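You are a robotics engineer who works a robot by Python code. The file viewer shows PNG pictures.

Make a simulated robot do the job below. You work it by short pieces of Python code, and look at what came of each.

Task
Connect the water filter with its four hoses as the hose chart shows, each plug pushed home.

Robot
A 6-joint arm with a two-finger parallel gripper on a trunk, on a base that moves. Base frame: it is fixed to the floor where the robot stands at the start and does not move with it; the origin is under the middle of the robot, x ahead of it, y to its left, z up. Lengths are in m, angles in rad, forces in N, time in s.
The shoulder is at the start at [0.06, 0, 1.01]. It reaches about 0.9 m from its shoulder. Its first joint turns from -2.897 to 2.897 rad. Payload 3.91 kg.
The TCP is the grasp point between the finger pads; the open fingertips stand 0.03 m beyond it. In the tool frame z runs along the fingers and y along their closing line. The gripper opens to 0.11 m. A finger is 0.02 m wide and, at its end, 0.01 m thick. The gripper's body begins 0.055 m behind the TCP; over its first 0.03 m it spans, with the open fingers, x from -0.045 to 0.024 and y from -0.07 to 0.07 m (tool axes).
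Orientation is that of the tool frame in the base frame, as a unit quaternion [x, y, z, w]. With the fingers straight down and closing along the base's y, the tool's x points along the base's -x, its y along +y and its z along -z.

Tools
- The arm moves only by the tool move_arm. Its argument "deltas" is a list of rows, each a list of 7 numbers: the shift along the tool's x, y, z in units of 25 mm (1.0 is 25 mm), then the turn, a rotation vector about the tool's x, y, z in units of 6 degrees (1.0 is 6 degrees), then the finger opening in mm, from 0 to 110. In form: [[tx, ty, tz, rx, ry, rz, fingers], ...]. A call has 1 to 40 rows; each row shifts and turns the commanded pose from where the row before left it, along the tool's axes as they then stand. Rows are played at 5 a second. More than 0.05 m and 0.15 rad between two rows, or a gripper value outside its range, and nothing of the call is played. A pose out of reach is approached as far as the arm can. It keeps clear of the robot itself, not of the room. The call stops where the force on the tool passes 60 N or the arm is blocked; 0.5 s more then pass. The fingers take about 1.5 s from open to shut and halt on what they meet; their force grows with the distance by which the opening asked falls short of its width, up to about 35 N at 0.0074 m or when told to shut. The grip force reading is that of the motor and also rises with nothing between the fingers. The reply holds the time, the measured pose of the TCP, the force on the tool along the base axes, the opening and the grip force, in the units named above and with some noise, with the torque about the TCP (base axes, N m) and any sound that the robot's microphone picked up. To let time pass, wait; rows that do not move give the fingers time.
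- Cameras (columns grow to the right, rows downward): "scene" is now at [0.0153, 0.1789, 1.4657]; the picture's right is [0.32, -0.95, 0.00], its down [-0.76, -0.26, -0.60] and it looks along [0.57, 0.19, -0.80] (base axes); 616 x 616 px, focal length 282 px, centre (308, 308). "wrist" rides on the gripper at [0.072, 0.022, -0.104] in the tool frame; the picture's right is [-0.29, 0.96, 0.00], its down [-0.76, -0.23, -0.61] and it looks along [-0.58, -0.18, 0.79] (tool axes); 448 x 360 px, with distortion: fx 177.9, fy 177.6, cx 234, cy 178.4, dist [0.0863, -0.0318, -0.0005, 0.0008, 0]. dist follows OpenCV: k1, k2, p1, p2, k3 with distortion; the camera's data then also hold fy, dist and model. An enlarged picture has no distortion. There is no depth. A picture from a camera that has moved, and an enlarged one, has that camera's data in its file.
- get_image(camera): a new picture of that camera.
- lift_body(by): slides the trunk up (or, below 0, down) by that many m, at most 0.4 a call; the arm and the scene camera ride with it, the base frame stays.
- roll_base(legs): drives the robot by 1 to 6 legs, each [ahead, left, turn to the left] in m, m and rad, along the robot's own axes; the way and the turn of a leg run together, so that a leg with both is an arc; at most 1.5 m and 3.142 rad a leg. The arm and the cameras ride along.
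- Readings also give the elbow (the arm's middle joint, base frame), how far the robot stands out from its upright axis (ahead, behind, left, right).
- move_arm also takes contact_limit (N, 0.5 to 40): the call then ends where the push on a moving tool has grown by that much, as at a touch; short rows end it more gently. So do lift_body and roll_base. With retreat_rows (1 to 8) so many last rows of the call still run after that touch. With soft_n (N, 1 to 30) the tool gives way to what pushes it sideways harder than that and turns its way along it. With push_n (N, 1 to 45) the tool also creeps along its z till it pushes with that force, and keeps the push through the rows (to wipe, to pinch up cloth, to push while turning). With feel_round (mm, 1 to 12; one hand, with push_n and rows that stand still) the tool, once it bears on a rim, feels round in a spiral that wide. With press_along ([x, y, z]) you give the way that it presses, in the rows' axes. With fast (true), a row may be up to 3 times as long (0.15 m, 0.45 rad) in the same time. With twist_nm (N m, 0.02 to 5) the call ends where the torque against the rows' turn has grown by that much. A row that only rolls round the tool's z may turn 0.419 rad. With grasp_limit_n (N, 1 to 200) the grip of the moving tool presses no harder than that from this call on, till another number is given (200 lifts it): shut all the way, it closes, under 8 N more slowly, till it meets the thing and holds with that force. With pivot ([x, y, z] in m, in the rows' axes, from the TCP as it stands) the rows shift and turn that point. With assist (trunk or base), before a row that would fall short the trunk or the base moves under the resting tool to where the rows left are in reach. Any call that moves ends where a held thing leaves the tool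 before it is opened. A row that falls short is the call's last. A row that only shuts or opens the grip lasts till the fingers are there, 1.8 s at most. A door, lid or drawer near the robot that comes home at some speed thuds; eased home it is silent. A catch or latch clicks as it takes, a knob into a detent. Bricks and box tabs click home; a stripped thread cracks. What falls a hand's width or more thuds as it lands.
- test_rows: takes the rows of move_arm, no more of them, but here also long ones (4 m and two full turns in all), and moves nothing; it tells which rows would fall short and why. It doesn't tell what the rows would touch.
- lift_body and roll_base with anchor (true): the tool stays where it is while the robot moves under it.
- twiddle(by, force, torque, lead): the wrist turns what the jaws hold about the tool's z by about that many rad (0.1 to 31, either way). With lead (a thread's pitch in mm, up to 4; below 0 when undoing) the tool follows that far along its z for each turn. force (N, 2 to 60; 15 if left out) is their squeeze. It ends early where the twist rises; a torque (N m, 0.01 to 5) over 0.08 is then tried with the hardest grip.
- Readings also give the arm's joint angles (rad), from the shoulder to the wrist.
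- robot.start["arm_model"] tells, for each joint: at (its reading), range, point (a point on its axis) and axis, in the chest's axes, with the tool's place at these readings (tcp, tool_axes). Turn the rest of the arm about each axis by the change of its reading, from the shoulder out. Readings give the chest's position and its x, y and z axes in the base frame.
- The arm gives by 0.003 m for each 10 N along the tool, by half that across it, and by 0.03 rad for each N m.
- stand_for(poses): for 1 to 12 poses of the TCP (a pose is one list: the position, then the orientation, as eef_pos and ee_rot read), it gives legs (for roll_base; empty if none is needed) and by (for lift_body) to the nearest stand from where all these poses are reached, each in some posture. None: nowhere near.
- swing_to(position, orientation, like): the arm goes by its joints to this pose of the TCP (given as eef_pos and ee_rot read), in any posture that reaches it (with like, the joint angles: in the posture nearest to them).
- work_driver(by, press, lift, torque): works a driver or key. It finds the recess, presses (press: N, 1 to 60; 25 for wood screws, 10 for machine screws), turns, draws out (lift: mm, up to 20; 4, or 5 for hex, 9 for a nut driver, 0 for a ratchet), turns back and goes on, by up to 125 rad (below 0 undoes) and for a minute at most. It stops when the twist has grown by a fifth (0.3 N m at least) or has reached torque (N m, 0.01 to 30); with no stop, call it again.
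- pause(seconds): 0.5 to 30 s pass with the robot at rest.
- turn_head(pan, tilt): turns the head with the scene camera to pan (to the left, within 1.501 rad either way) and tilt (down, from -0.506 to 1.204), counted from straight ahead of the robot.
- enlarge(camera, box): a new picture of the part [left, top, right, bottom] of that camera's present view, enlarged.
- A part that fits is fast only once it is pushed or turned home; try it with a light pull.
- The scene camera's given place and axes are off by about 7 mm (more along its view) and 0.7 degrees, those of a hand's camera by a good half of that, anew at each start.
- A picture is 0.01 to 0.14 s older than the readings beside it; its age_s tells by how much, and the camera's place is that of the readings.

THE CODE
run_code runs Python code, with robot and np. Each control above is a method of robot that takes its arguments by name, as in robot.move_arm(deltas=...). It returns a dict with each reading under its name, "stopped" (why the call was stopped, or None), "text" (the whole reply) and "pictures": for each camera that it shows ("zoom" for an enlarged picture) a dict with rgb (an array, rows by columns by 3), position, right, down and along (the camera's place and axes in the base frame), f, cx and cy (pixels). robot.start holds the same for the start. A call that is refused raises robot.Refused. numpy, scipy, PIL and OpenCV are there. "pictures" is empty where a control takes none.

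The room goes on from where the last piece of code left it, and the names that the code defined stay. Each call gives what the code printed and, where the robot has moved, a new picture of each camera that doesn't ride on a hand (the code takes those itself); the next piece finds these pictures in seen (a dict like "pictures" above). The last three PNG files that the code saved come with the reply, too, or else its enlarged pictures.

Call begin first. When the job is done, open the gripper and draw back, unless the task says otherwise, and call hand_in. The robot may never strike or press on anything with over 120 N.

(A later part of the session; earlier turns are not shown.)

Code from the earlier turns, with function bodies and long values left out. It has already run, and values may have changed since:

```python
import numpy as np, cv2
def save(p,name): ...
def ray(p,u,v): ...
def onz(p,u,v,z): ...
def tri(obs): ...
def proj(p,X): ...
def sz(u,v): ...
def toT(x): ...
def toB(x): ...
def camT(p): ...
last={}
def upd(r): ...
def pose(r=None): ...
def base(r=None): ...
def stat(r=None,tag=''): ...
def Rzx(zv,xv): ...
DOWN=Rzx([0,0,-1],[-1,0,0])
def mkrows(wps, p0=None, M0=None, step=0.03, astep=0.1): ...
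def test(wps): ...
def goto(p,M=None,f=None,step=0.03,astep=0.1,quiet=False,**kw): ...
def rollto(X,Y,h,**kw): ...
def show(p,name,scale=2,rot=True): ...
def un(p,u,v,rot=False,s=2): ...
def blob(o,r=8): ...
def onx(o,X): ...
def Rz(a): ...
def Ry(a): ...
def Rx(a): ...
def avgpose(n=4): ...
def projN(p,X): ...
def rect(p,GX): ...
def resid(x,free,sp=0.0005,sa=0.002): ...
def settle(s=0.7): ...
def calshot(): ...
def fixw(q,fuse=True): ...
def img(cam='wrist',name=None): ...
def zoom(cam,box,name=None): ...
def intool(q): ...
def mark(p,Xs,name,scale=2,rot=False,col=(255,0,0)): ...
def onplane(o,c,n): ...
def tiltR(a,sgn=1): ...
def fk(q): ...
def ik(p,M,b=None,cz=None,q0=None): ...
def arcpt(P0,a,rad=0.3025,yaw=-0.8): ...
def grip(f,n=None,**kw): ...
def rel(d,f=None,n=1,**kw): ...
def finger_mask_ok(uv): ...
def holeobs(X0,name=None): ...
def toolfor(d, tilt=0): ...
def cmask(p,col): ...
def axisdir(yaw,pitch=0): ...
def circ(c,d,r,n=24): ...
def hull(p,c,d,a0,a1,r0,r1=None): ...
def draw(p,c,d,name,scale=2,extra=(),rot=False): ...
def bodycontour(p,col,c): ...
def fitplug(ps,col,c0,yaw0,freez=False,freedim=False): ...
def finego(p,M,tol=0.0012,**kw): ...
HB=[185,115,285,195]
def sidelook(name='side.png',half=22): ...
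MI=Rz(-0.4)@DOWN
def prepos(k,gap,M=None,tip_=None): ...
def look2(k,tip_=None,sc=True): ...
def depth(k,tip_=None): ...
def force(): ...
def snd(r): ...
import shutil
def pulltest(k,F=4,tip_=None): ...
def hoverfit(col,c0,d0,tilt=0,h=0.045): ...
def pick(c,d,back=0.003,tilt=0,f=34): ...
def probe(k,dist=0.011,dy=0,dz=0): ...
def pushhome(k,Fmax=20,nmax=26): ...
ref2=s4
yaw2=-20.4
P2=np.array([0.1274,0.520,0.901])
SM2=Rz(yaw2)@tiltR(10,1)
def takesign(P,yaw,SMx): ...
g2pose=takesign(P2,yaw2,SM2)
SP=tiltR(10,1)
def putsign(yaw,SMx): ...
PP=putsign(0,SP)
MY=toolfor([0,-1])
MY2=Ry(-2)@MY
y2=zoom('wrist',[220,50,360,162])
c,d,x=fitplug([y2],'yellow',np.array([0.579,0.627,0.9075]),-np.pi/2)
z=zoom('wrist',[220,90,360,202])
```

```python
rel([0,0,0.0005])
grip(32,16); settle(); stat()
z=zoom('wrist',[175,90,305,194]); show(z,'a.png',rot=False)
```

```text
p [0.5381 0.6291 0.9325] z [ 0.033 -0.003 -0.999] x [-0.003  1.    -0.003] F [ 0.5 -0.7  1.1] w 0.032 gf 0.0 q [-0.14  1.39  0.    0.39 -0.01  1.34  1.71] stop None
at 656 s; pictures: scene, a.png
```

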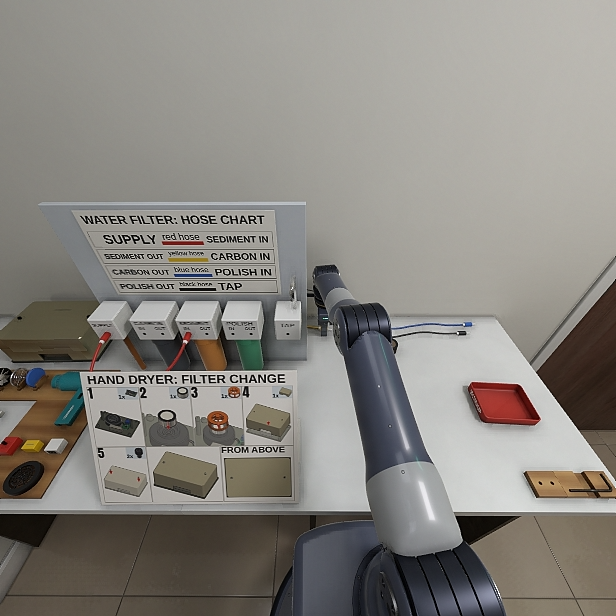

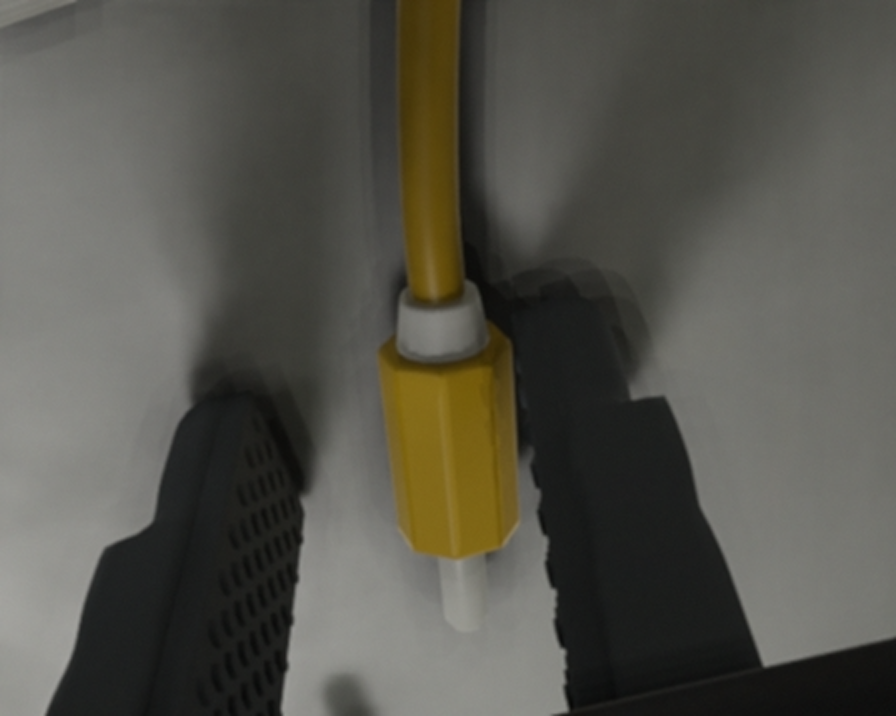

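```python
grip(0,6); settle(); stat()
show(zoom('wrist',HB),'a.png',rot=False)
goto([0.525,0.61,1.0],Ry(-8)@MY,step=0.008,contact_limit=6)
print(ik([0.51,0.50,1.15],Ry(-30)@MY),ik([0.49,0.46,1.32],Ry(-50)@MY))
goto([0.51,0.50,1.15],Ry(-30)@MY,step=0.01,astep=0.04,contact_limit=6); settle()
show(img('wrist'),'w.png',rot=False)
```

```text
p [0.5381 0.6297 0.9326] z [ 0.03  -0.008 -1.   ] x [-0.003  1.    -0.008] F [0.7 0.4 0.2] w 0.0151 gf 21.6 q [-0.14  1.39  0.    0.37 -0.01  1.35  1.71] stop None
 p [0.525  0.6101 1.0013] z [ 0.142  0.003 -0.99 ] x [-0.005  1.     0.003] F [ 0.9  0.4 -0.5] w 0.0151 gf 21.0 q [-0.12  1.15  0.    0.67 -0.01  1.18  1.68] stop None
(array([0.07, 0.75, 0.  , 1.03, 0.05, 0.84, 1.48]), 0.0, array([0.086, 0.524, 1.427]), array([0.407, 0.5  , 1.328])) (array([0.16, 0.48, 0.  , 1.07, 0.19, 0.73, 1.32]), 0.0, array([0.001, 0.516, 1.476]), array([0.333, 0.46 , 1.452]))
 p [0.5076 0.4982 1.1481] z [ 0.5    0.004 -0.866] x [0.003 1.    0.007] F [-0.3 -0.2 -0.8] w 0.0151 gf 20.8 q [0.07 0.74 0.   1.05 0.05 0.83 1.48] stop None
at 672 s; pictures: scene, a.png, w.png
```

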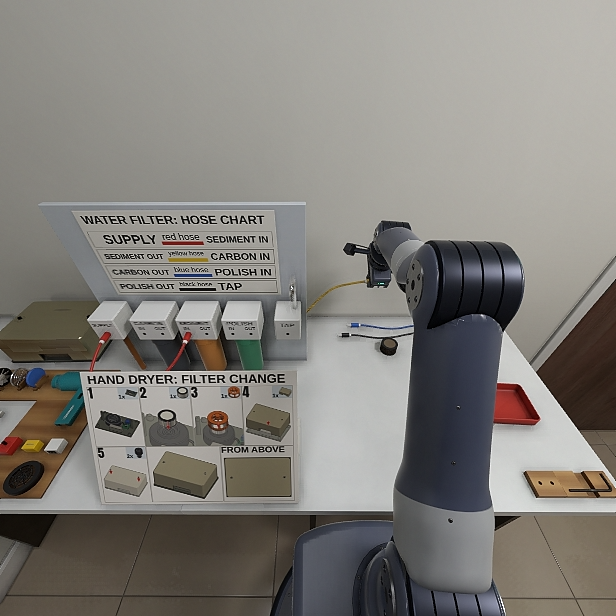

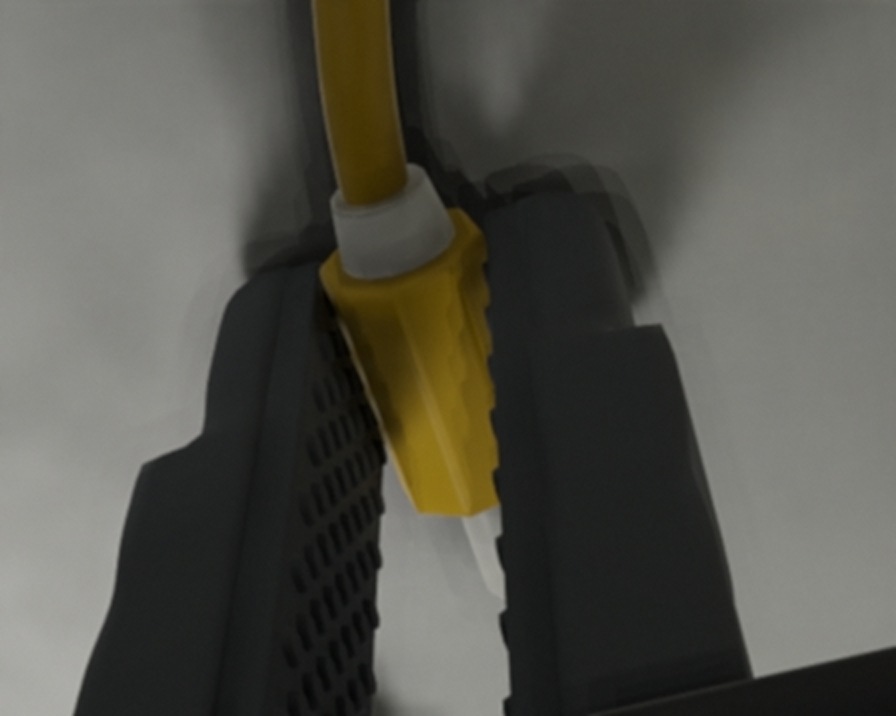

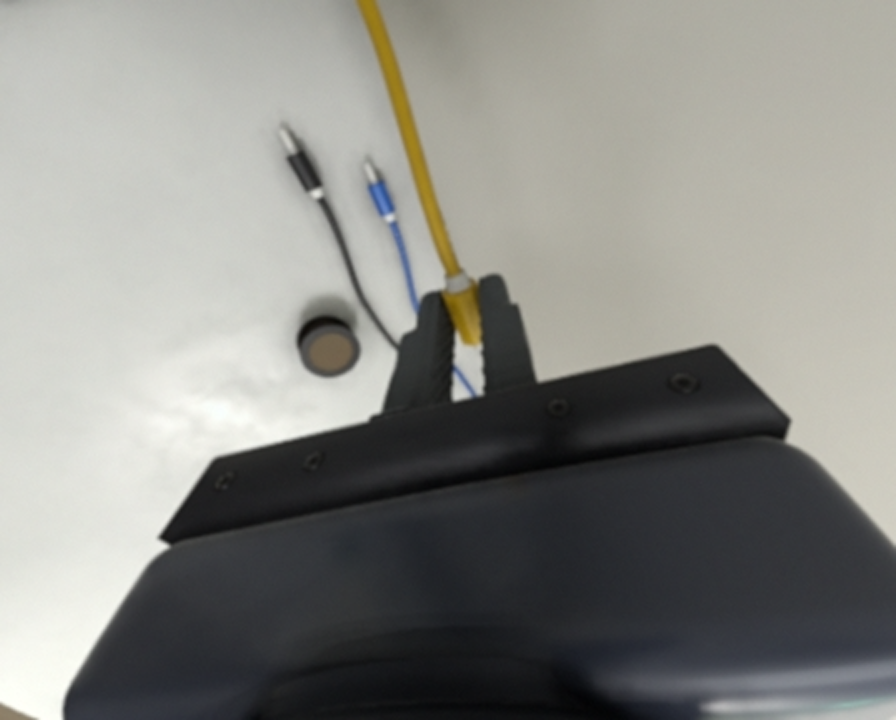

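```python
goto([0.50,0.47,1.33],Ry(-45)@MY,step=0.01,astep=0.04,contact_limit=6); settle(); img('scene','a.png')
goto([0.47,0.40,1.36],Ry(-45)@MY,step=0.008,contact_limit=6); settle(1.0)
show(img('wrist'),'w.png',rot=False)
```

```text
p [0.5002 0.4708 1.3315] z [ 0.706 -0.005 -0.708] x [ 0.003  1.    -0.004] F [0.3 0.1 0. ] w 0.0151 gf 20.9 q [0.13 0.54 0.   0.92 0.11 0.91 1.41] stop None
 p [0.4702 0.3998 1.3598] z [ 0.707 -0.005 -0.707] x [ 0.002  1.    -0.005] F [-0.4  1.3 -0.3] w 0.0151 gf 20.8 q [0.28 0.5  0.   0.9  0.24 1.   1.24] stop None
at 685 s; pictures: scene, a.png, w.png
```

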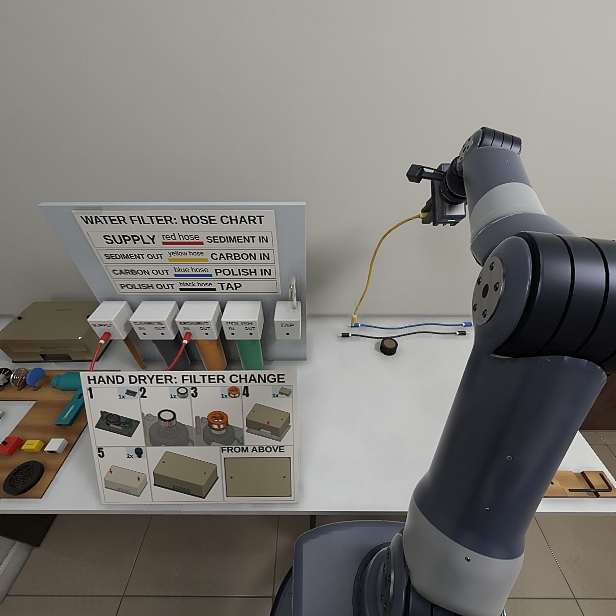

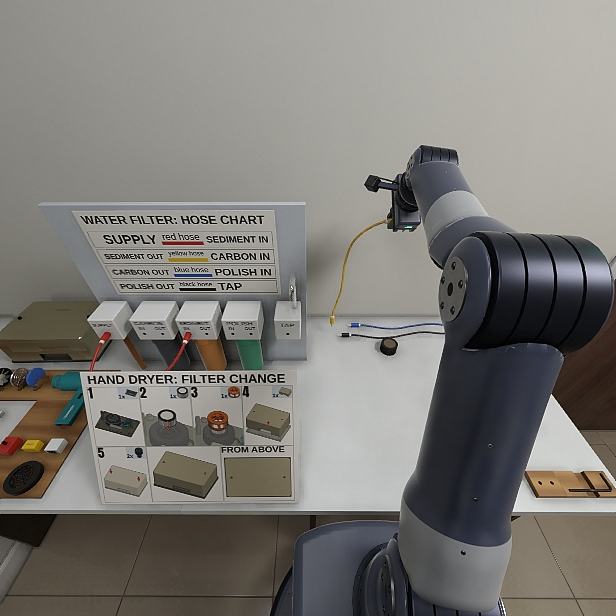

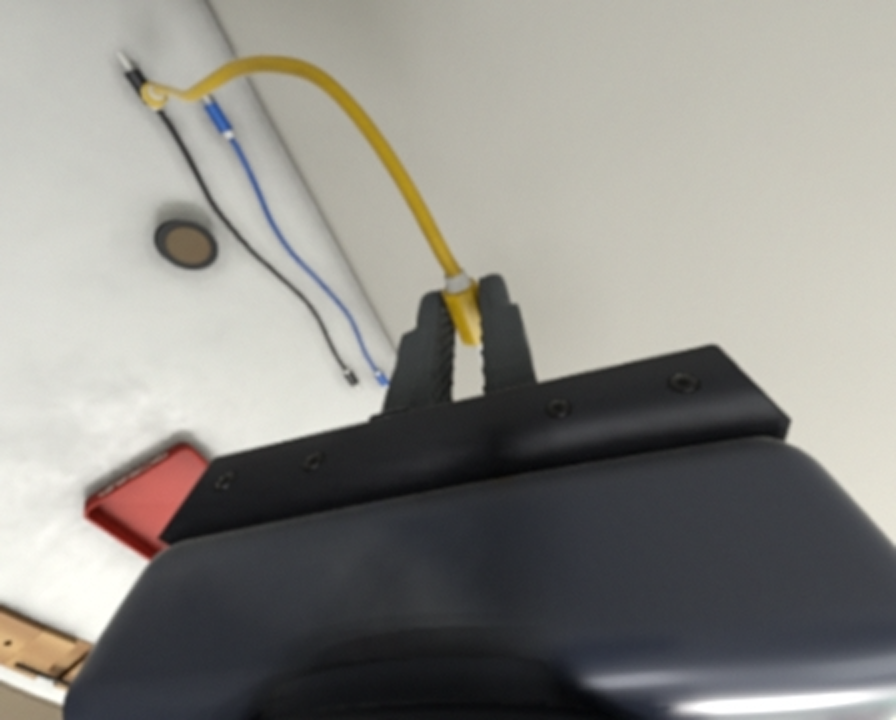

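```python
goto([0.41,0.38,1.36],Ry(-35)@MY,step=0.008)
upd(robot.roll_base(legs=[[-0.05,0,0],[0,-0.22,0]])); print(base()); stat()
goto([0.375,0.33,1.35],Ry(-30)@MY,step=0.01); settle(1.0)
goto([0.38,0.31,1.28],Ry(-20)@MY,step=0.008); settle(); img('scene','a.png')
goto([0.385,0.20,1.14],Ry(-8)@MY,step=0.01)
goto([0.385,0.11,1.0],MY,step=0.01); settle(); img('scene','b.png')
r=goto([0.385,0.09,0.934],MY,step=0.006,contact_limit=3)
grip(36,4); rel([0,0,0.06],n=4); goto([0.2,0.2,1.26],MY,f=50); settle()
```

```text
p [0.4099 0.3797 1.3567] z [ 0.575  0.006 -0.818] x [-0.004  1.     0.004] F [ 0.8 -0.1  0.4] w 0.0151 gf 21.6 q [0.35 0.43 0.   0.93 0.22 1.21 1.2 ] stop None
[-0.2506  0.3215 -0.0044]
 p [0.3582 0.1584 1.3578] z [ 0.575  0.006 -0.818] x [-0.004  1.     0.004] F [-0.5 -0.2 -0.6] w 0.0151 gf 21.2 q [0.35 0.43 0.   0.93 0.22 1.21 1.2 ] stop None
 p [0.3752 0.329  1.3519] z [ 0.501  0.002 -0.865] x [0.001 1.    0.003] F [ 0.4 -0.7 -0.5] w 0.0151 gf 21.4 q [-0.03  0.44  0.    0.9  -0.01  1.27  1.6 ] stop None
 p [0.3808 0.3111 1.2779] z [ 0.346 -0.002 -0.938] x [-0.003  1.    -0.003] F [-0.6  0.5 -0.6] w 0.0151 gf 21.5 q [0.   0.54 0.   0.92 0.   1.32 1.56] stop None
 p [0.3845 0.1994 1.1419] z [ 0.139 -0.002 -0.99 ] x [-0.003  1.    -0.002] F [ 0.4 -0.5  0. ] w 0.0151 gf 21.0 q [0.21 0.76 0.   0.96 0.03 1.29 1.35] stop None
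 p [0.3819 0.11   0.9987] z [-0.     0.007 -1.   ] x [0.003 1.    0.007] F [-0.9 -0.2  0.6] w 0.0151 gf 21.5 q [0.34 1.06 0.   0.85 0.01 1.23 1.22] stop None
 p [0.3844 0.09   0.935 ] z [-0.001 -0.002 -1.   ] x [ 0.003  1.    -0.002] F [0.2 0.1 0.2] w 0.0151 gf 21.3 q [ 0.37  1.18  0.    0.82 -0.    1.14  1.2 ] stop None
 p [0.1993 0.201  1.26  ] z [ 0.001  0.002 -1.   ] x [-0.002  1.     0.002] F [-0.2  0.3 -1. ] w 0.0497 gf 0.1 q [0.29 0.28 0.   1.3  0.   1.57 1.28] stop None
at 721 s; pictures: scene, a.png, b.png
```

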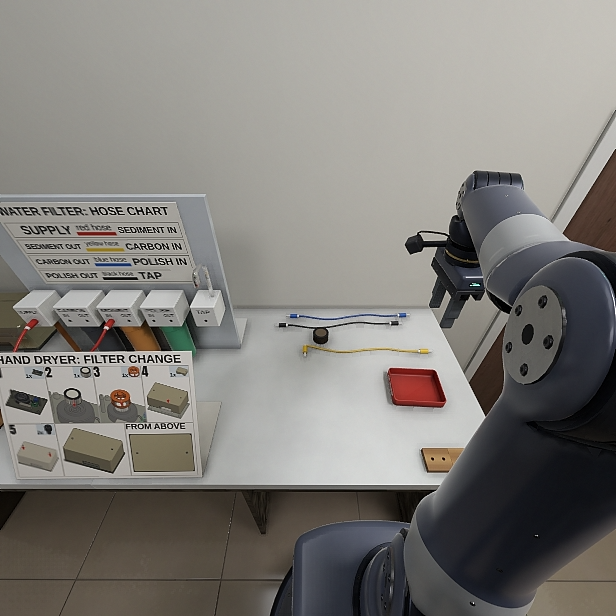

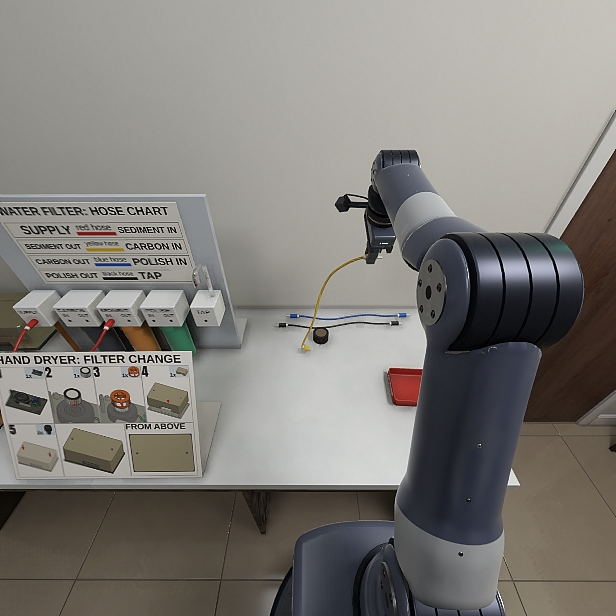

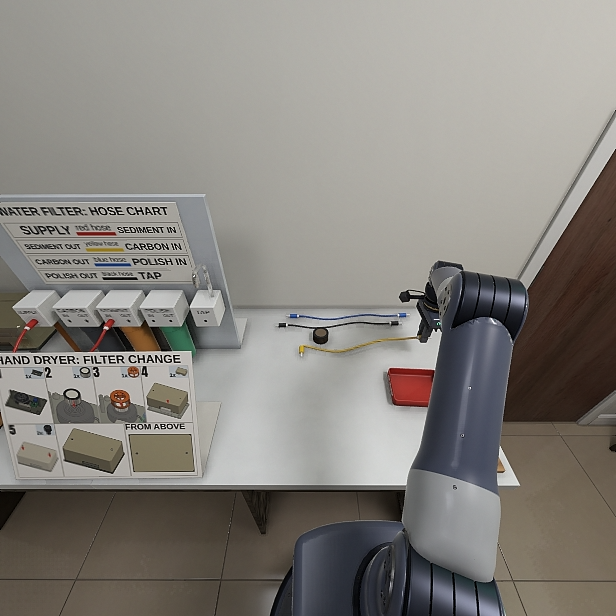

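```python
z=zoom('scene',[275,305,355,385],'a.png'); s5=img('scene')
print(onz(s5,305,356,0.9075),onz(s5,305,348,0.9075),onz(s5,424,351,0.9075),onz(s5,321,340,0.9))
```

```text
[0.3786 0.4758 0.9075] [0.413  0.4758 0.9075] [0.3973 0.0834 0.9075] [0.4562 0.4204 0.9   ]
at 721 s; pictures: a.png
```

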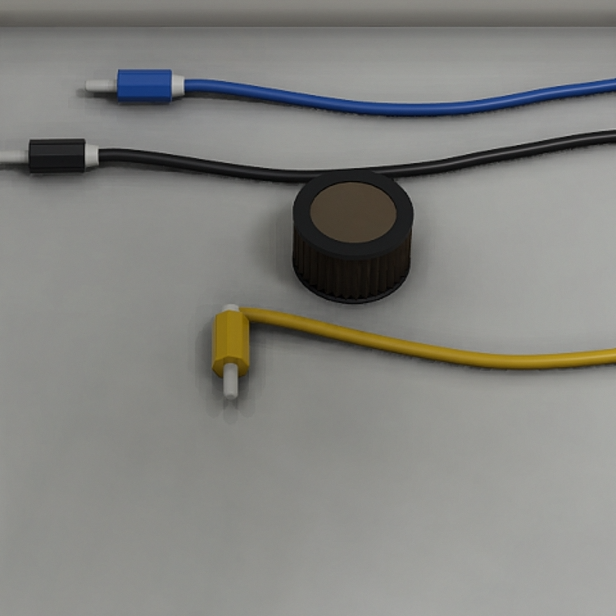

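```python
goto([0.12,0.32,1.26],SP,f=50)
upd(robot.roll_base(legs=[[-0.07,0,0],[0,0.27,0]])); print(base())
topP=arcpt(PP,29.6,yaw=0)
goto(topP-0.06*SP[:,2]+[0,-0.1,0.02],SP)
goto(topP-0.05*SP[:,2],SP); settle()
w=img('wrist'); mark(w,[topP+[0,y,0] for y in (-0.2,-0.1,-0.05,0,0.05)],'w.png')
```

```text
p [0.1221 0.3197 1.2586] z [-0.171  0.002 -0.985] x [-0.002  1.     0.002] F [-0.1 -0.4  0. ] w 0.0497 gf 0.2 q [-0.01  0.12  0.    1.49  0.    1.7   1.57] stop None
[-0.319   0.5912 -0.0064]
 p [0.1818 0.8213 1.2429] z [-0.173 -0.001 -0.985] x [ 0.005  1.    -0.002] F [-0.2 -0.4  0.5] w 0.0497 gf 0.0 q [-0.46  0.63  0.    0.87  0.08  1.8   2.04] stop None
 p [0.1794 0.9221 1.2126] z [-0.175 -0.001 -0.985] x [-0.004  1.     0.   ] F [-0.  -0.4  0.7] w 0.0497 gf 0.0 q [-0.62  0.8   0.    0.68  0.1   1.8   2.2 ] stop None
at 730 s; pictures: scene, w.png
```

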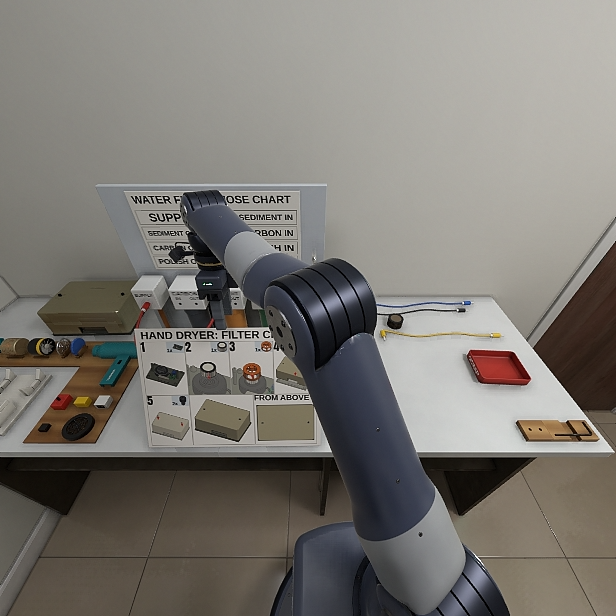

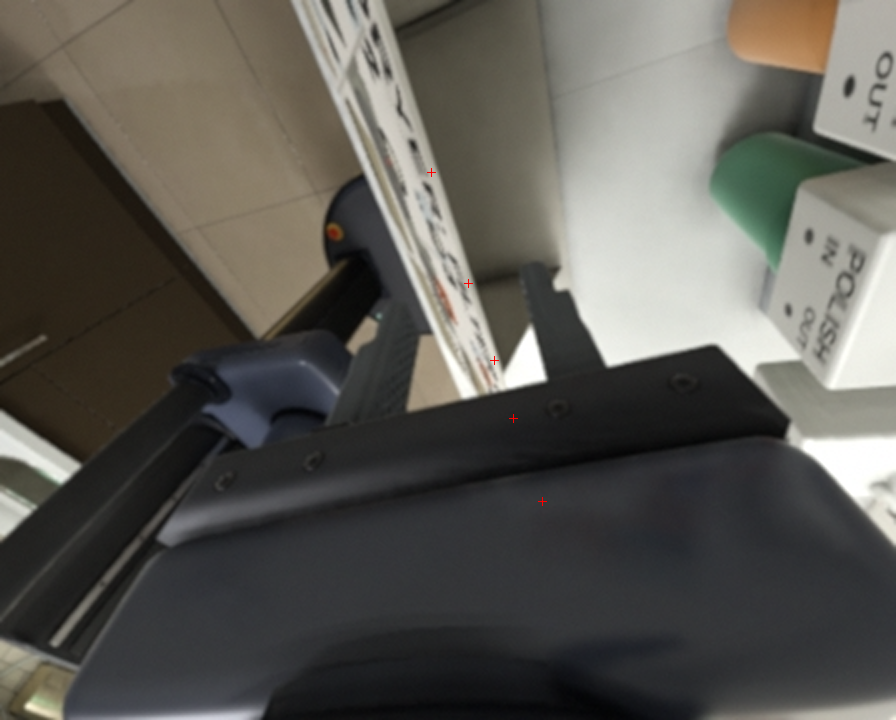

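```python
takesign(PP,0,SP)
assert last['gripper_width']>0.002 and force()[2]<-1.5
goto([0.07,0.62,1.215],SP,step=0.009)
goto([0.10,0.56,1.215],Rz(-8)@SP,step=0.007,astep=0.025)
goto([g2pose[0][0],g2pose[0][1],1.213],SM2,step=0.007,astep=0.025); settle()
print(putsign(yaw2,SM2),P2)
p,M=pose(); goto(p-0.065*SM2[:,2],SM2,step=0.01)
goto([0.05,0.30,1.27],DOWN,f=44); settle()
s6=img('scene')
```

```text
p [0.1684 0.9203 1.1545] z [-0.176  0.002 -0.984] x [-0.004  1.     0.003] F [-0.1 -0.2 -0.2] w 0.0497 gf 0.1 q [-0.63  0.78  0.    0.88  0.1   1.62  2.19] stop None
 p [0.0706 0.9202 1.1886] z [-0.175 -0.004 -0.985] x [ 0.006  1.    -0.005] F [ 0.6 -0.3  0.1] w 0.0497 gf 0.0 q [-0.74  0.55  0.    1.15  0.12  1.57  2.31] stop None
 p [0.0711 0.9203 1.189 ] z [-0.176 -0.006 -0.984] x [ 0.004  1.    -0.007] F [ 0.  -0.8  2.2] w 0.0028 gf 34.6 q [-0.75  0.55  0.    1.15  0.12  1.57  2.31] stop None
 p [0.0711 0.9211 1.2162] z [-0.165  0.001 -0.986] x [0.005 1.    0.001] F [ 0.7 -0.4 -1.9] w 0.0028 gf 34.5 q [-0.75  0.53  0.    1.11  0.11  1.63  2.32] stop None
 p [0.0709 0.9212 1.2159] z [-0.165  0.001 -0.986] x [0.005 1.    0.001] F [-0.1  0.3 -2.1] w 0.0028 gf 35.3 q [-0.75  0.53  0.    1.11  0.11  1.63  2.32] stop None
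 p [0.0706 0.6186 1.2128] z [-0.174  0.001 -0.985] x [-0.004  1.     0.002] F [ 0.5  0.3 -2.7] w 0.0028 gf 34.7 q [-0.09  0.2   0.    1.55  0.02  1.57  1.65] stop None
 p [0.1002 0.5594 1.214 ] z [-0.178  0.028 -0.984] x [0.137 0.991 0.004] F [ 0.5  0.1 -3.3] w 0.0028 gf 35.2 q [0.08 0.27 0.   1.46 0.01 1.59 1.62] stop None
 p [0.1742 0.5041 1.2139] z [-0.161  0.053 -0.985] x [ 0.347  0.938 -0.007] F [-0.   0.4 -2.3] w 0.0028 gf 35.2 q [0.2  0.48 0.   1.18 0.02 1.65 1.72] stop None
 p [0.1737 0.503  1.1887] z [-0.163  0.06  -0.985] x [ 0.347  0.938 -0.001] F [ 0.8  0.1 -2.6] w 0.0028 gf 34.9 q [0.2  0.5  0.   1.22 0.03 1.59 1.72] stop stopped in row 11: the force on the tool changed by as much as was asked; the commanded pose now lies on the row's line, as far along as the tool got
 p [0.1744 0.5028 1.1904] z [-0.165  0.058 -0.985] x [ 0.347  0.938 -0.003] F [-0.3  0.2 -1. ] w 0.0028 gf 34.9 q [0.2  0.5  0.   1.22 0.03 1.59 1.72] stop None
 p [0.269  0.4689 1.1554] z [-0.159  0.064 -0.985] x [0.35  0.937 0.005] F [1.  0.2 0.8] w 0.0498 gf 0.1 q [0.23 0.8  0.   0.85 0.03 1.66 1.7 ] stop None
[0.128 0.52  0.901] [0.1274 0.52   0.901 ]
 p [0.2774 0.4649 1.2179] z [-0.159  0.064 -0.985] x [0.35  0.937 0.005] F [ 0.3 -0.1  0.3] w 0.0498 gf 0.0 q [0.23 0.82 0.   0.62 0.03 1.87 1.7 ] stop None
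 p [0.0496 0.2991 1.2728] z [ 0.003 -0.003 -1.   ] x [-1.    -0.002 -0.003] F [ 0.1 -0.2  0.6] w 0.0436 gf 0.2 q [ 0.74  0.31  0.    1.22  0.    1.6  -0.76] stop None
at 777 s; pictures: scene, w.png
```

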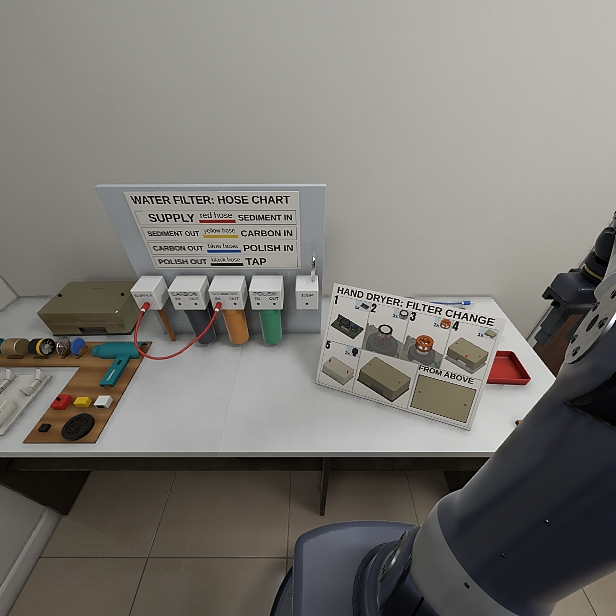

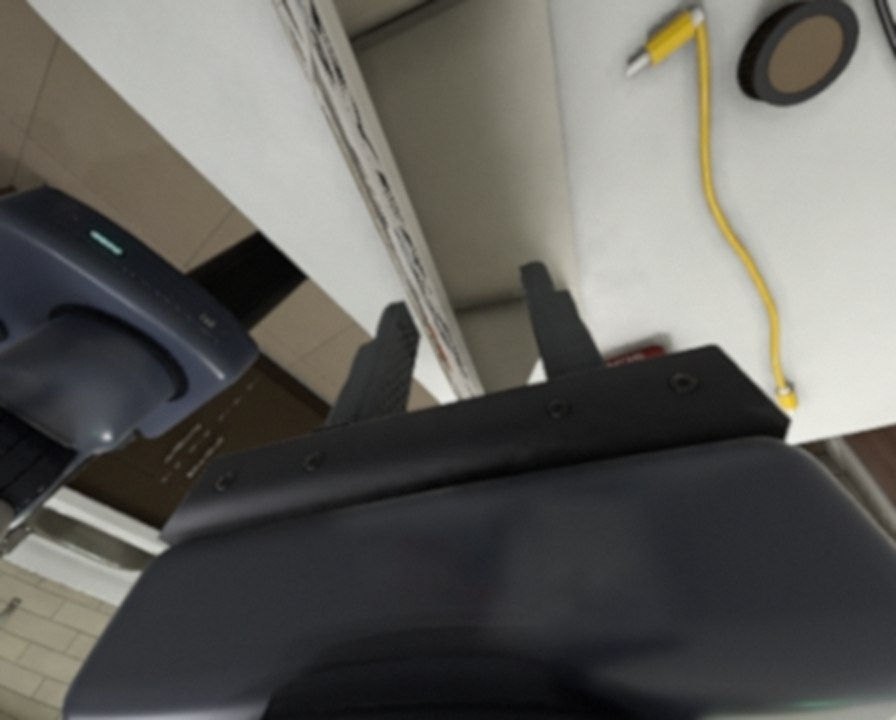

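```python
print(onz(s6,316,383,0.907),onz(s6,470,430,0.907),onz(ref2,303,381,0.907),onz(ref2,454,427,0.907))
goto([0.05,0.59,1.27],DOWN)
rollto(-0.31,0.05,0.0)
goto([0.25,0.07,1.15],MY)
goto([0.385,0.09,1.05],MY); settle()
w=img('wrist'); show(w,'w.png',rot=False)
c,d=hoverfit('yellow',np.array([0.387,0.086,0.9075]),np.array([0,-1.,0]))
```

```text
[0.2081 0.7128 0.907 ] [0.0621 0.3206 0.907 ] [0.2071 0.7135 0.907 ] [0.0641 0.3199 0.907 ]
 p [0.0495 0.5902 1.2706] z [-0.006 -0.002 -1.   ] x [-1.    -0.002  0.006] F [ 0.1 -0.4  0.3] w 0.0436 gf 0.0 q [-0.01  0.01  0.    1.56 -0.    1.58  0.01] stop None
base [-0.3081  0.0462 -0.0014] None
 p [0.2489 0.0704 1.1498] z [ 0.001  0.002 -1.   ] x [-0.     1.     0.002] F [ 0.   0.1 -0.2] w 0.0436 gf 0.0 q [-0.04  0.58  0.    1.21  0.    1.34  1.61] stop None
 p [0.3831 0.0894 1.0476] z [-0.002  0.001 -1.   ] x [-0.     1.     0.001] F [-0.2 -0.4 -0.3] w 0.0436 gf 0.1 q [-0.07  1.08  0.    0.66  0.    1.4   1.63] stop None
fit [ 0.3865  0.0881  0.9095 -1.601  -0.0792  0.0255  0.0076] yaw -91.7 rms px 1.18
 p [0.3851 0.0468 0.9784] z [-0.004  0.    -1.   ] x [-0.002  1.     0.   ] F [-1.2  0.   0. ] w 0.0436 gf 0.0 q [-0.    1.16  0.    0.72  0.    1.27  1.57] stop None
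at 794 s; pictures: scene, w.png, a.png, b.png
```

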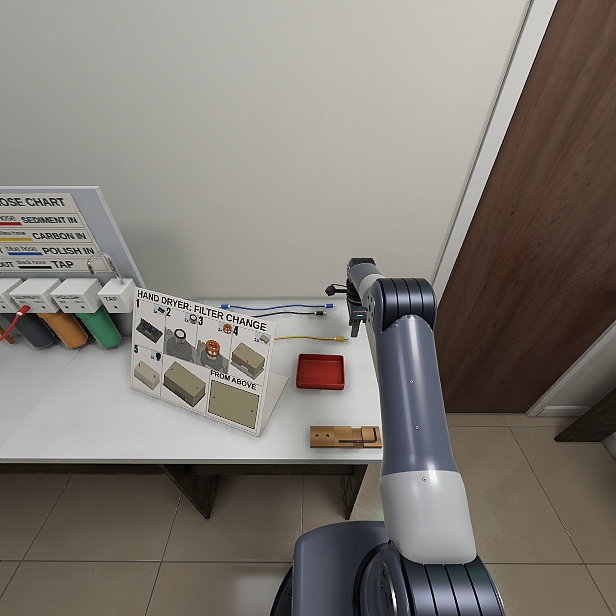

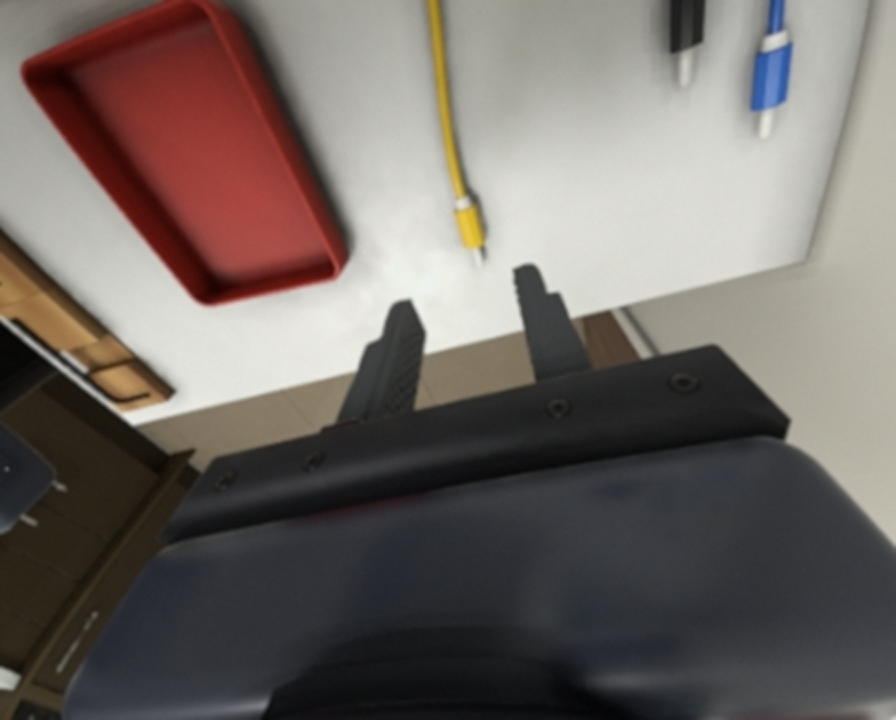

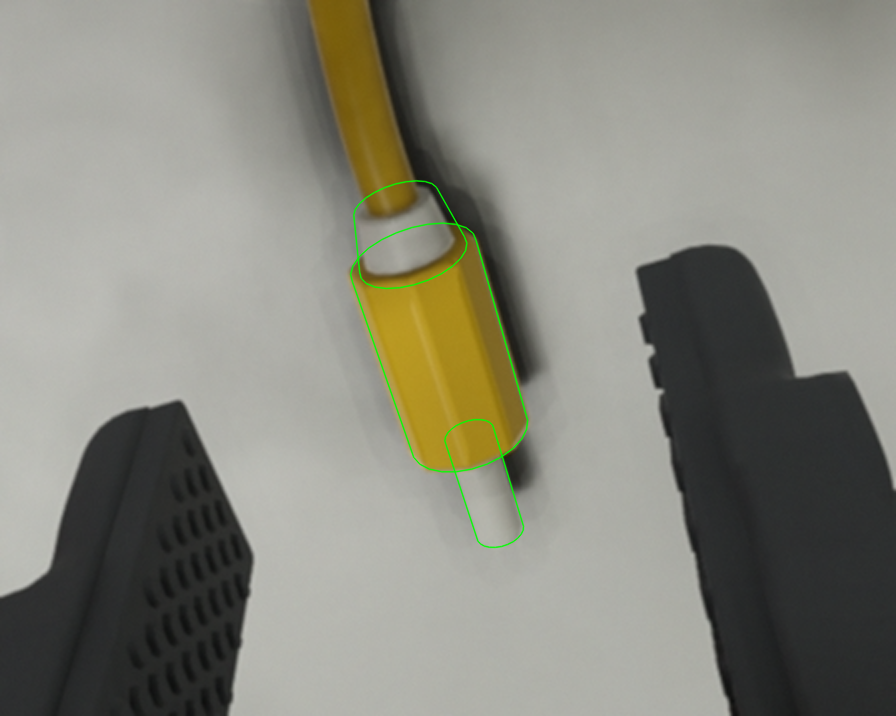

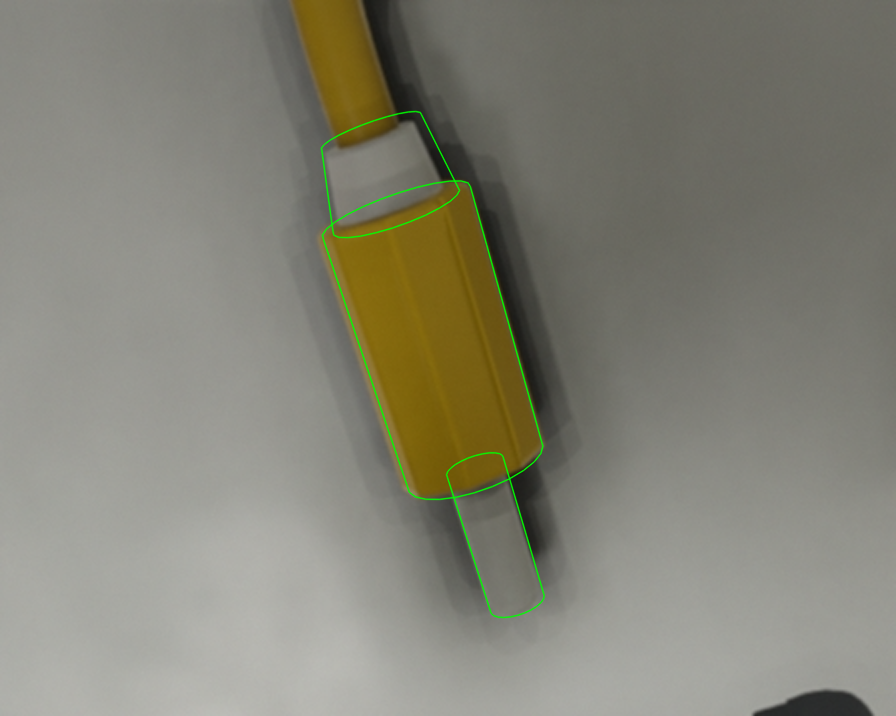

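```python
ct=pick(c,d,back=0.002)
rel([0,0.003,0.04],n=4); settle()
h2=zoom('wrist',HB); draw(intool(h2),np.array([ct[0],0.0008,0.0235]),np.array([-1.,0,0]),'a.png')
goto([0.38,0.12,1.15],Ry(-15)@MY,step=0.012)
goto([0.36,0.08,1.35],Ry(-35)@MY,step=0.01)
goto([0.33,0.0,1.37],Ry(-35)@MY,step=0.01); settle(1.0)
```

```text
p [0.3859 0.0904 0.9305] z [ 0.     0.004 -1.   ] x [0.029 1.    0.004] F [0.3 0.6 0.4] w 0.0336 gf 0.0 q [-0.07  1.24  0.    0.71  0.01  1.19  1.66] stop stopped in row 12: the force on the tool changed by as much as was asked; the commanded pose now lies on the row's line, as far along as the tool got
 p [0.3857 0.0912 0.9306] z [ 0.004  0.002 -1.   ] x [0.032 0.999 0.003] F [ 0.1 -0.2 -0.1] w 0.0146 gf 33.1 q [-0.07  1.23  0.    0.72  0.    1.19  1.67] stop None
plug in tool [-0.0031  0.0008  0.0231]
 p [0.3819 0.12   1.1493] z [ 0.25   0.    -0.968] x [-0.002  1.    -0.   ] F [ 0.  -0.1 -0.7] w 0.0145 gf 32.7 q [-0.13  0.83  0.    0.82 -0.03  1.23  1.7 ] stop None
 p [0.3575 0.079  1.3507] z [ 0.58   0.002 -0.815] x [-0.     1.     0.002] F [-0.6  0.5  0.1] w 0.0145 gf 32.7 q [-0.06  0.51  0.    0.83 -0.04  1.18  1.64] stop None
 p [0.3293 0.0013 1.3679] z [ 0.575  0.    -0.818] x [0.001 1.    0.001] F [ 0.1 -0.  -1. ] w 0.0145 gf 33.2 q [0.1  0.44 0.   0.87 0.06 1.22 1.46] stop None
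at 816 s; pictures: scene, a.png
```

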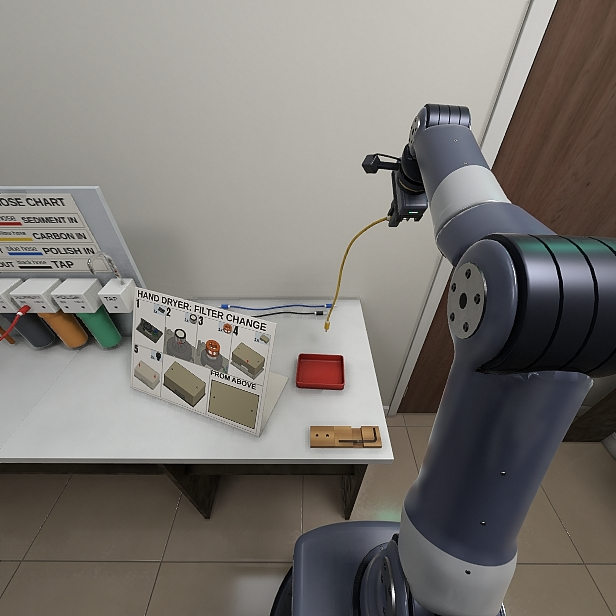

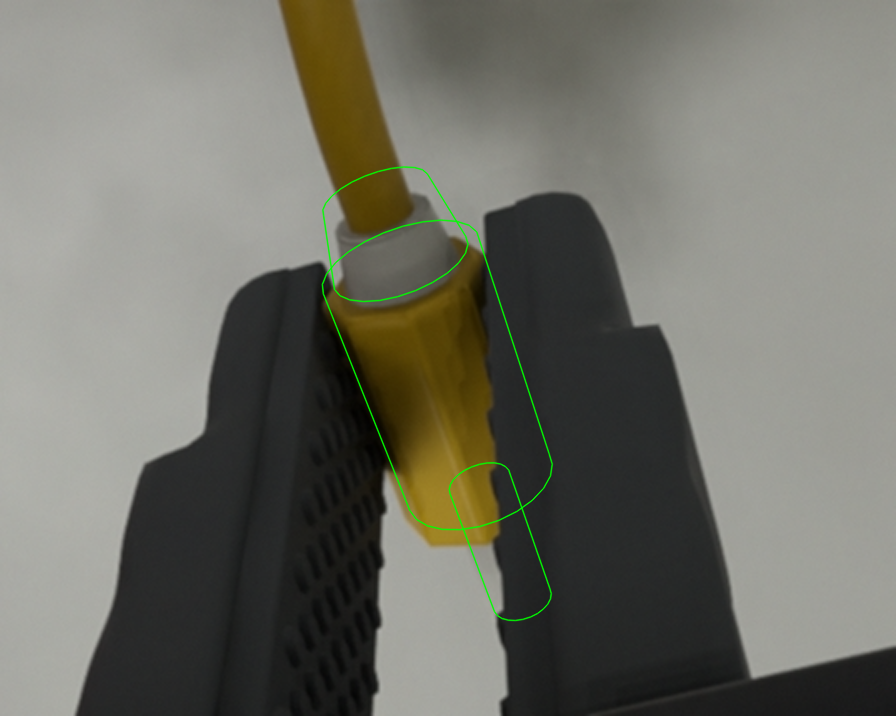

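```python
upd(robot.roll_base(legs=[[-0.25,0,0]]))
b=base()
goto([b[0]+0.40,b[1],1.355],MY,step=0.015,astep=0.06)
Mh=Rz(45)@DOWN
goto([b[0]+0.40,b[1],1.355],Mh,step=0.015,astep=0.06)
rollto(-0.56,0.94,0.0)
rollto(-0.33,0.94,0.0)
goto([0.18,0.92,1.335],Mh,step=0.01,astep=0.06); settle(1.5); img('scene','a.png')
goto([0.20,0.95,1.27],Rz(42)@DOWN,step=0.008,astep=0.04)
goto([0.24,1.03,1.20],Rz(30)@DOWN,step=0.008,astep=0.04); settle(); img('scene','b.png')
goto([0.28,1.10,1.135],MI,step=0.008,astep=0.04); settle()
show(img('wrist'),'w.png',rot=False)
```

```text
p [-0.1523  0.05    1.354 ] z [-0.004  0.005 -1.   ] x [-0.     1.     0.005] F [ 0.5  0.3 -1.3] w 0.0145 gf 32.5 q [-0.01  0.11  0.    1.21  0.    1.83  1.57] stop None
 p [-0.1535  0.0493  1.3537] z [ 0.005 -0.004 -1.   ] x [-0.712 -0.702 -0.001] F [ 0.  -1.  -0.3] w 0.0146 gf 33.1 q [-0.01  0.1   0.    1.22 -0.    1.82 -0.78] stop None
base [-0.5564  0.9582 -0.0174] None
base [-0.3274  0.9403 -0.0214] None
 p [0.1782 0.9199 1.3342] z [ 0.004 -0.005 -1.   ] x [-0.704 -0.711  0.001] F [-0.1  0.2 -0.4] w 0.0145 gf 32.9 q [ 0.02  0.39  0.    0.94 -0.    1.81 -0.83] stop None
 p [0.2007 0.9492 1.2701] z [ 0.     0.003 -1.   ] x [-0.747 -0.665 -0.002] F [-0.8 -0.2 -0.4] w 0.0145 gf 32.4 q [-0.05  0.44  0.    1.05  0.    1.64 -0.7 ] stop None
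 p [0.2402 1.0312 1.2009] z [ 0.  0. -1.] x [-0.866 -0.5    0.   ] F [ 0.  -0.2 -0.1] w 0.0145 gf 32.5 q [-0.2   0.6   0.    1.03  0.    1.51 -0.34] stop None
 p [0.2798 1.1011 1.1345] z [ 0.  0. -1.] x [-1.     0.007  0.   ] F [-0.7  0.2  0.2] w 0.0145 gf 32.7 q [-0.31  0.8   0.    0.91 -0.    1.43  0.3 ] stop None
at 863 s; pictures: scene, a.png, b.png, w.png
```

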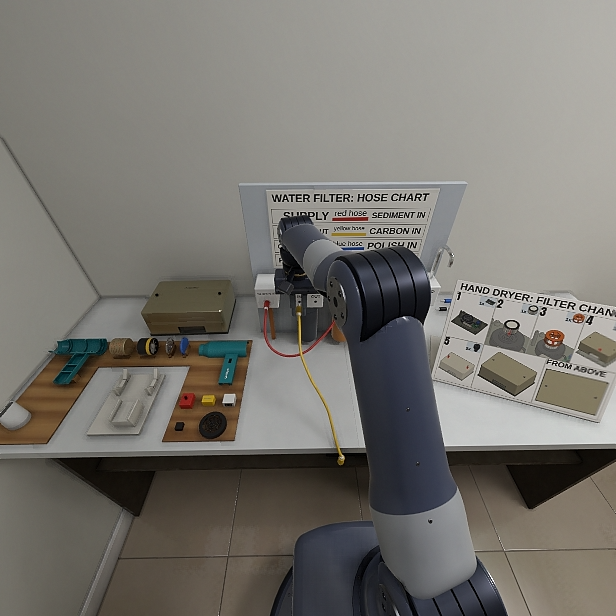

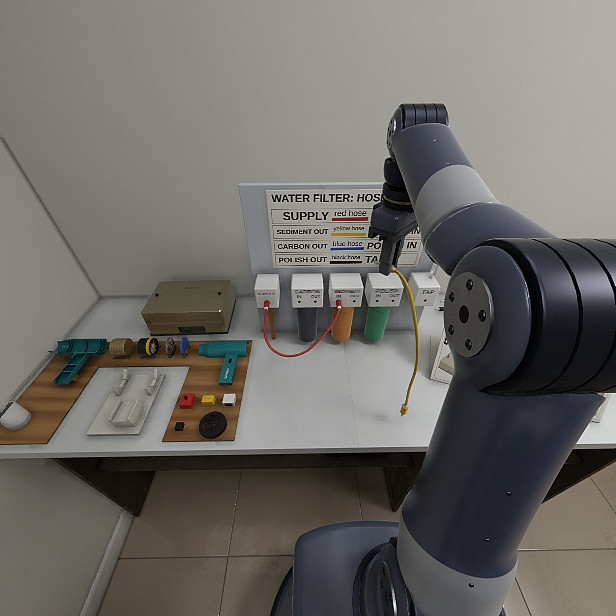

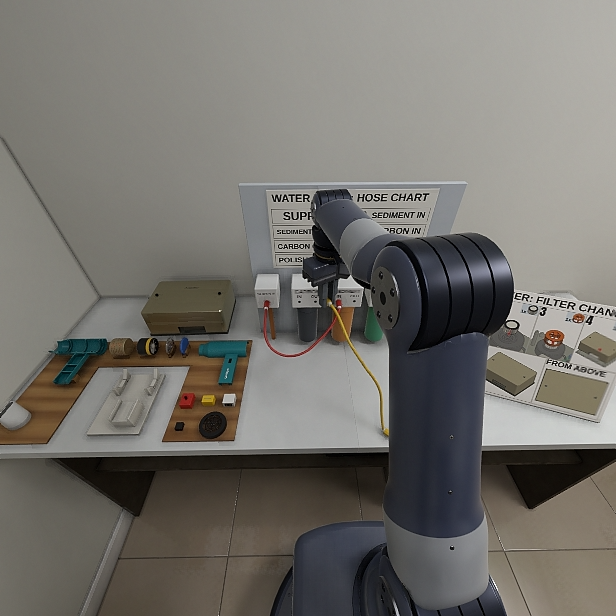

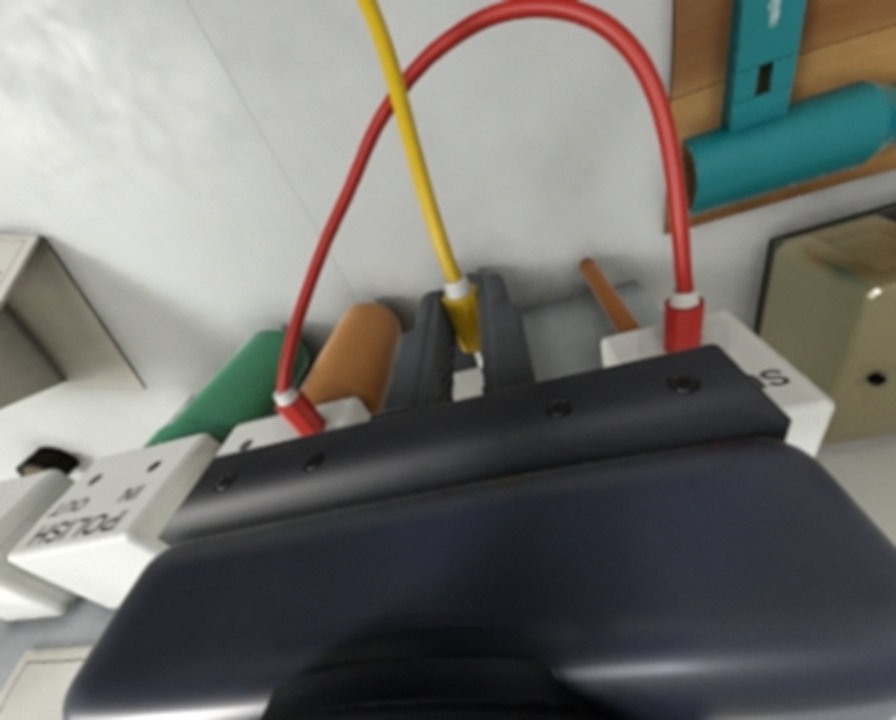

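```python
tip=np.array([-0.0318,0.0016,0.0217])
finego(prepos('CIN',0.003),MI,step=0.004,contact_limit=3); settle(); stat(); print(depth('CIN'))
z=look2('CIN')
```

```text
p [0.3037 1.0992 1.1203] z [ 0.  0. -1.] x [-1.     0.007  0.   ] F [-0.1 -0.6 -0.1] w 0.0145 gf 32.8 q [-0.3   0.87  0.    0.82  0.    1.45  0.28] stop None
[-2.  -0.2 -1.4]
tip-port mm [-1.5 -0.4 -0.7]
at 866 s; pictures: scene, a.png, b.png
```

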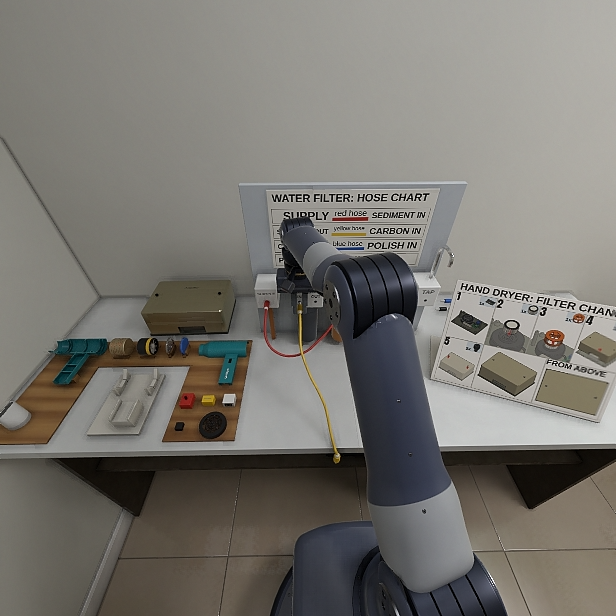

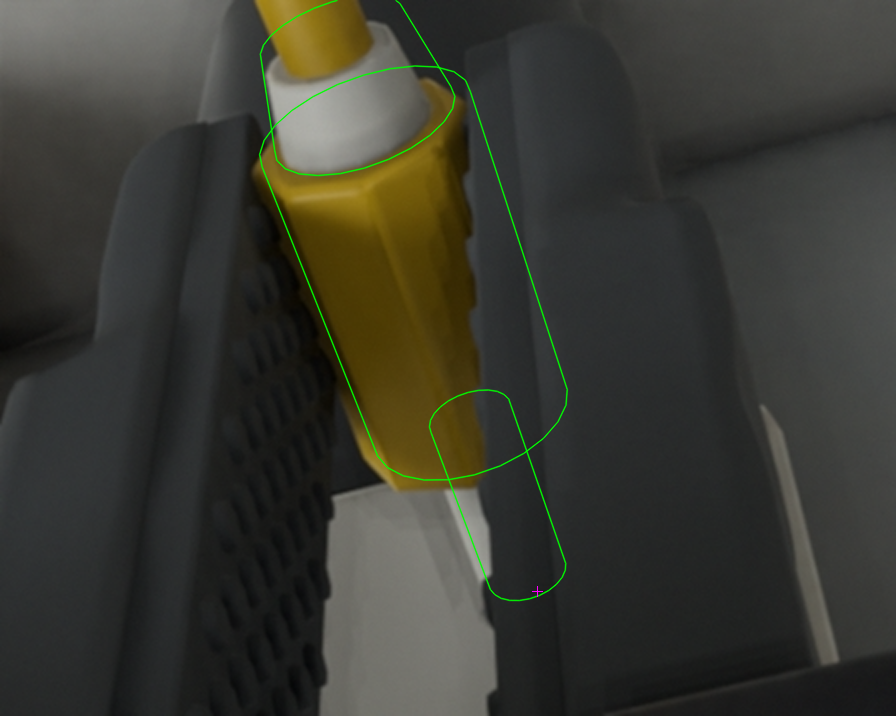

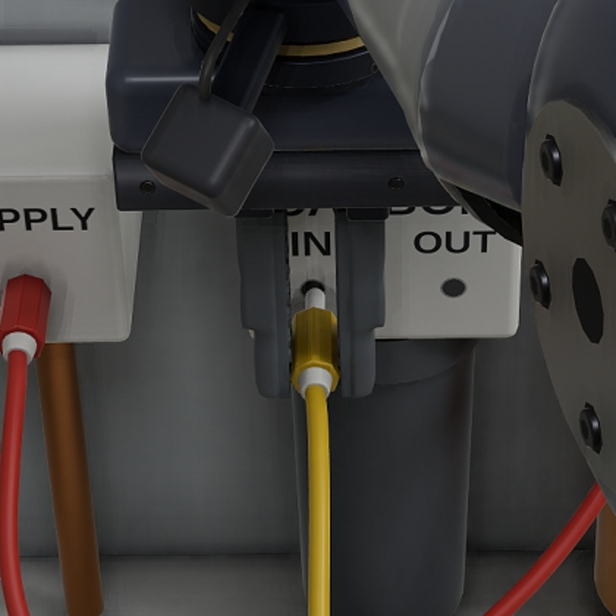

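```python
rel([0,0.001,0.001]); settle(); print(depth('CIN'))
z=look2('CIN'); shutil.copy('b.png','c.png')
dd=probe('CIN',dist=0.009)
z=look2('CIN')
```

```text
[-2.1  0.2  0.8]
tip-port mm [-2.6  0.2  0.2]
probe True [ 3.8 -0.2  1.2] [-0.9  0.6 -2. ] []
tip-port mm [ 4.3 -0.7  0.1]
at 870 s; pictures: scene, c.png, a.png, b.png
```

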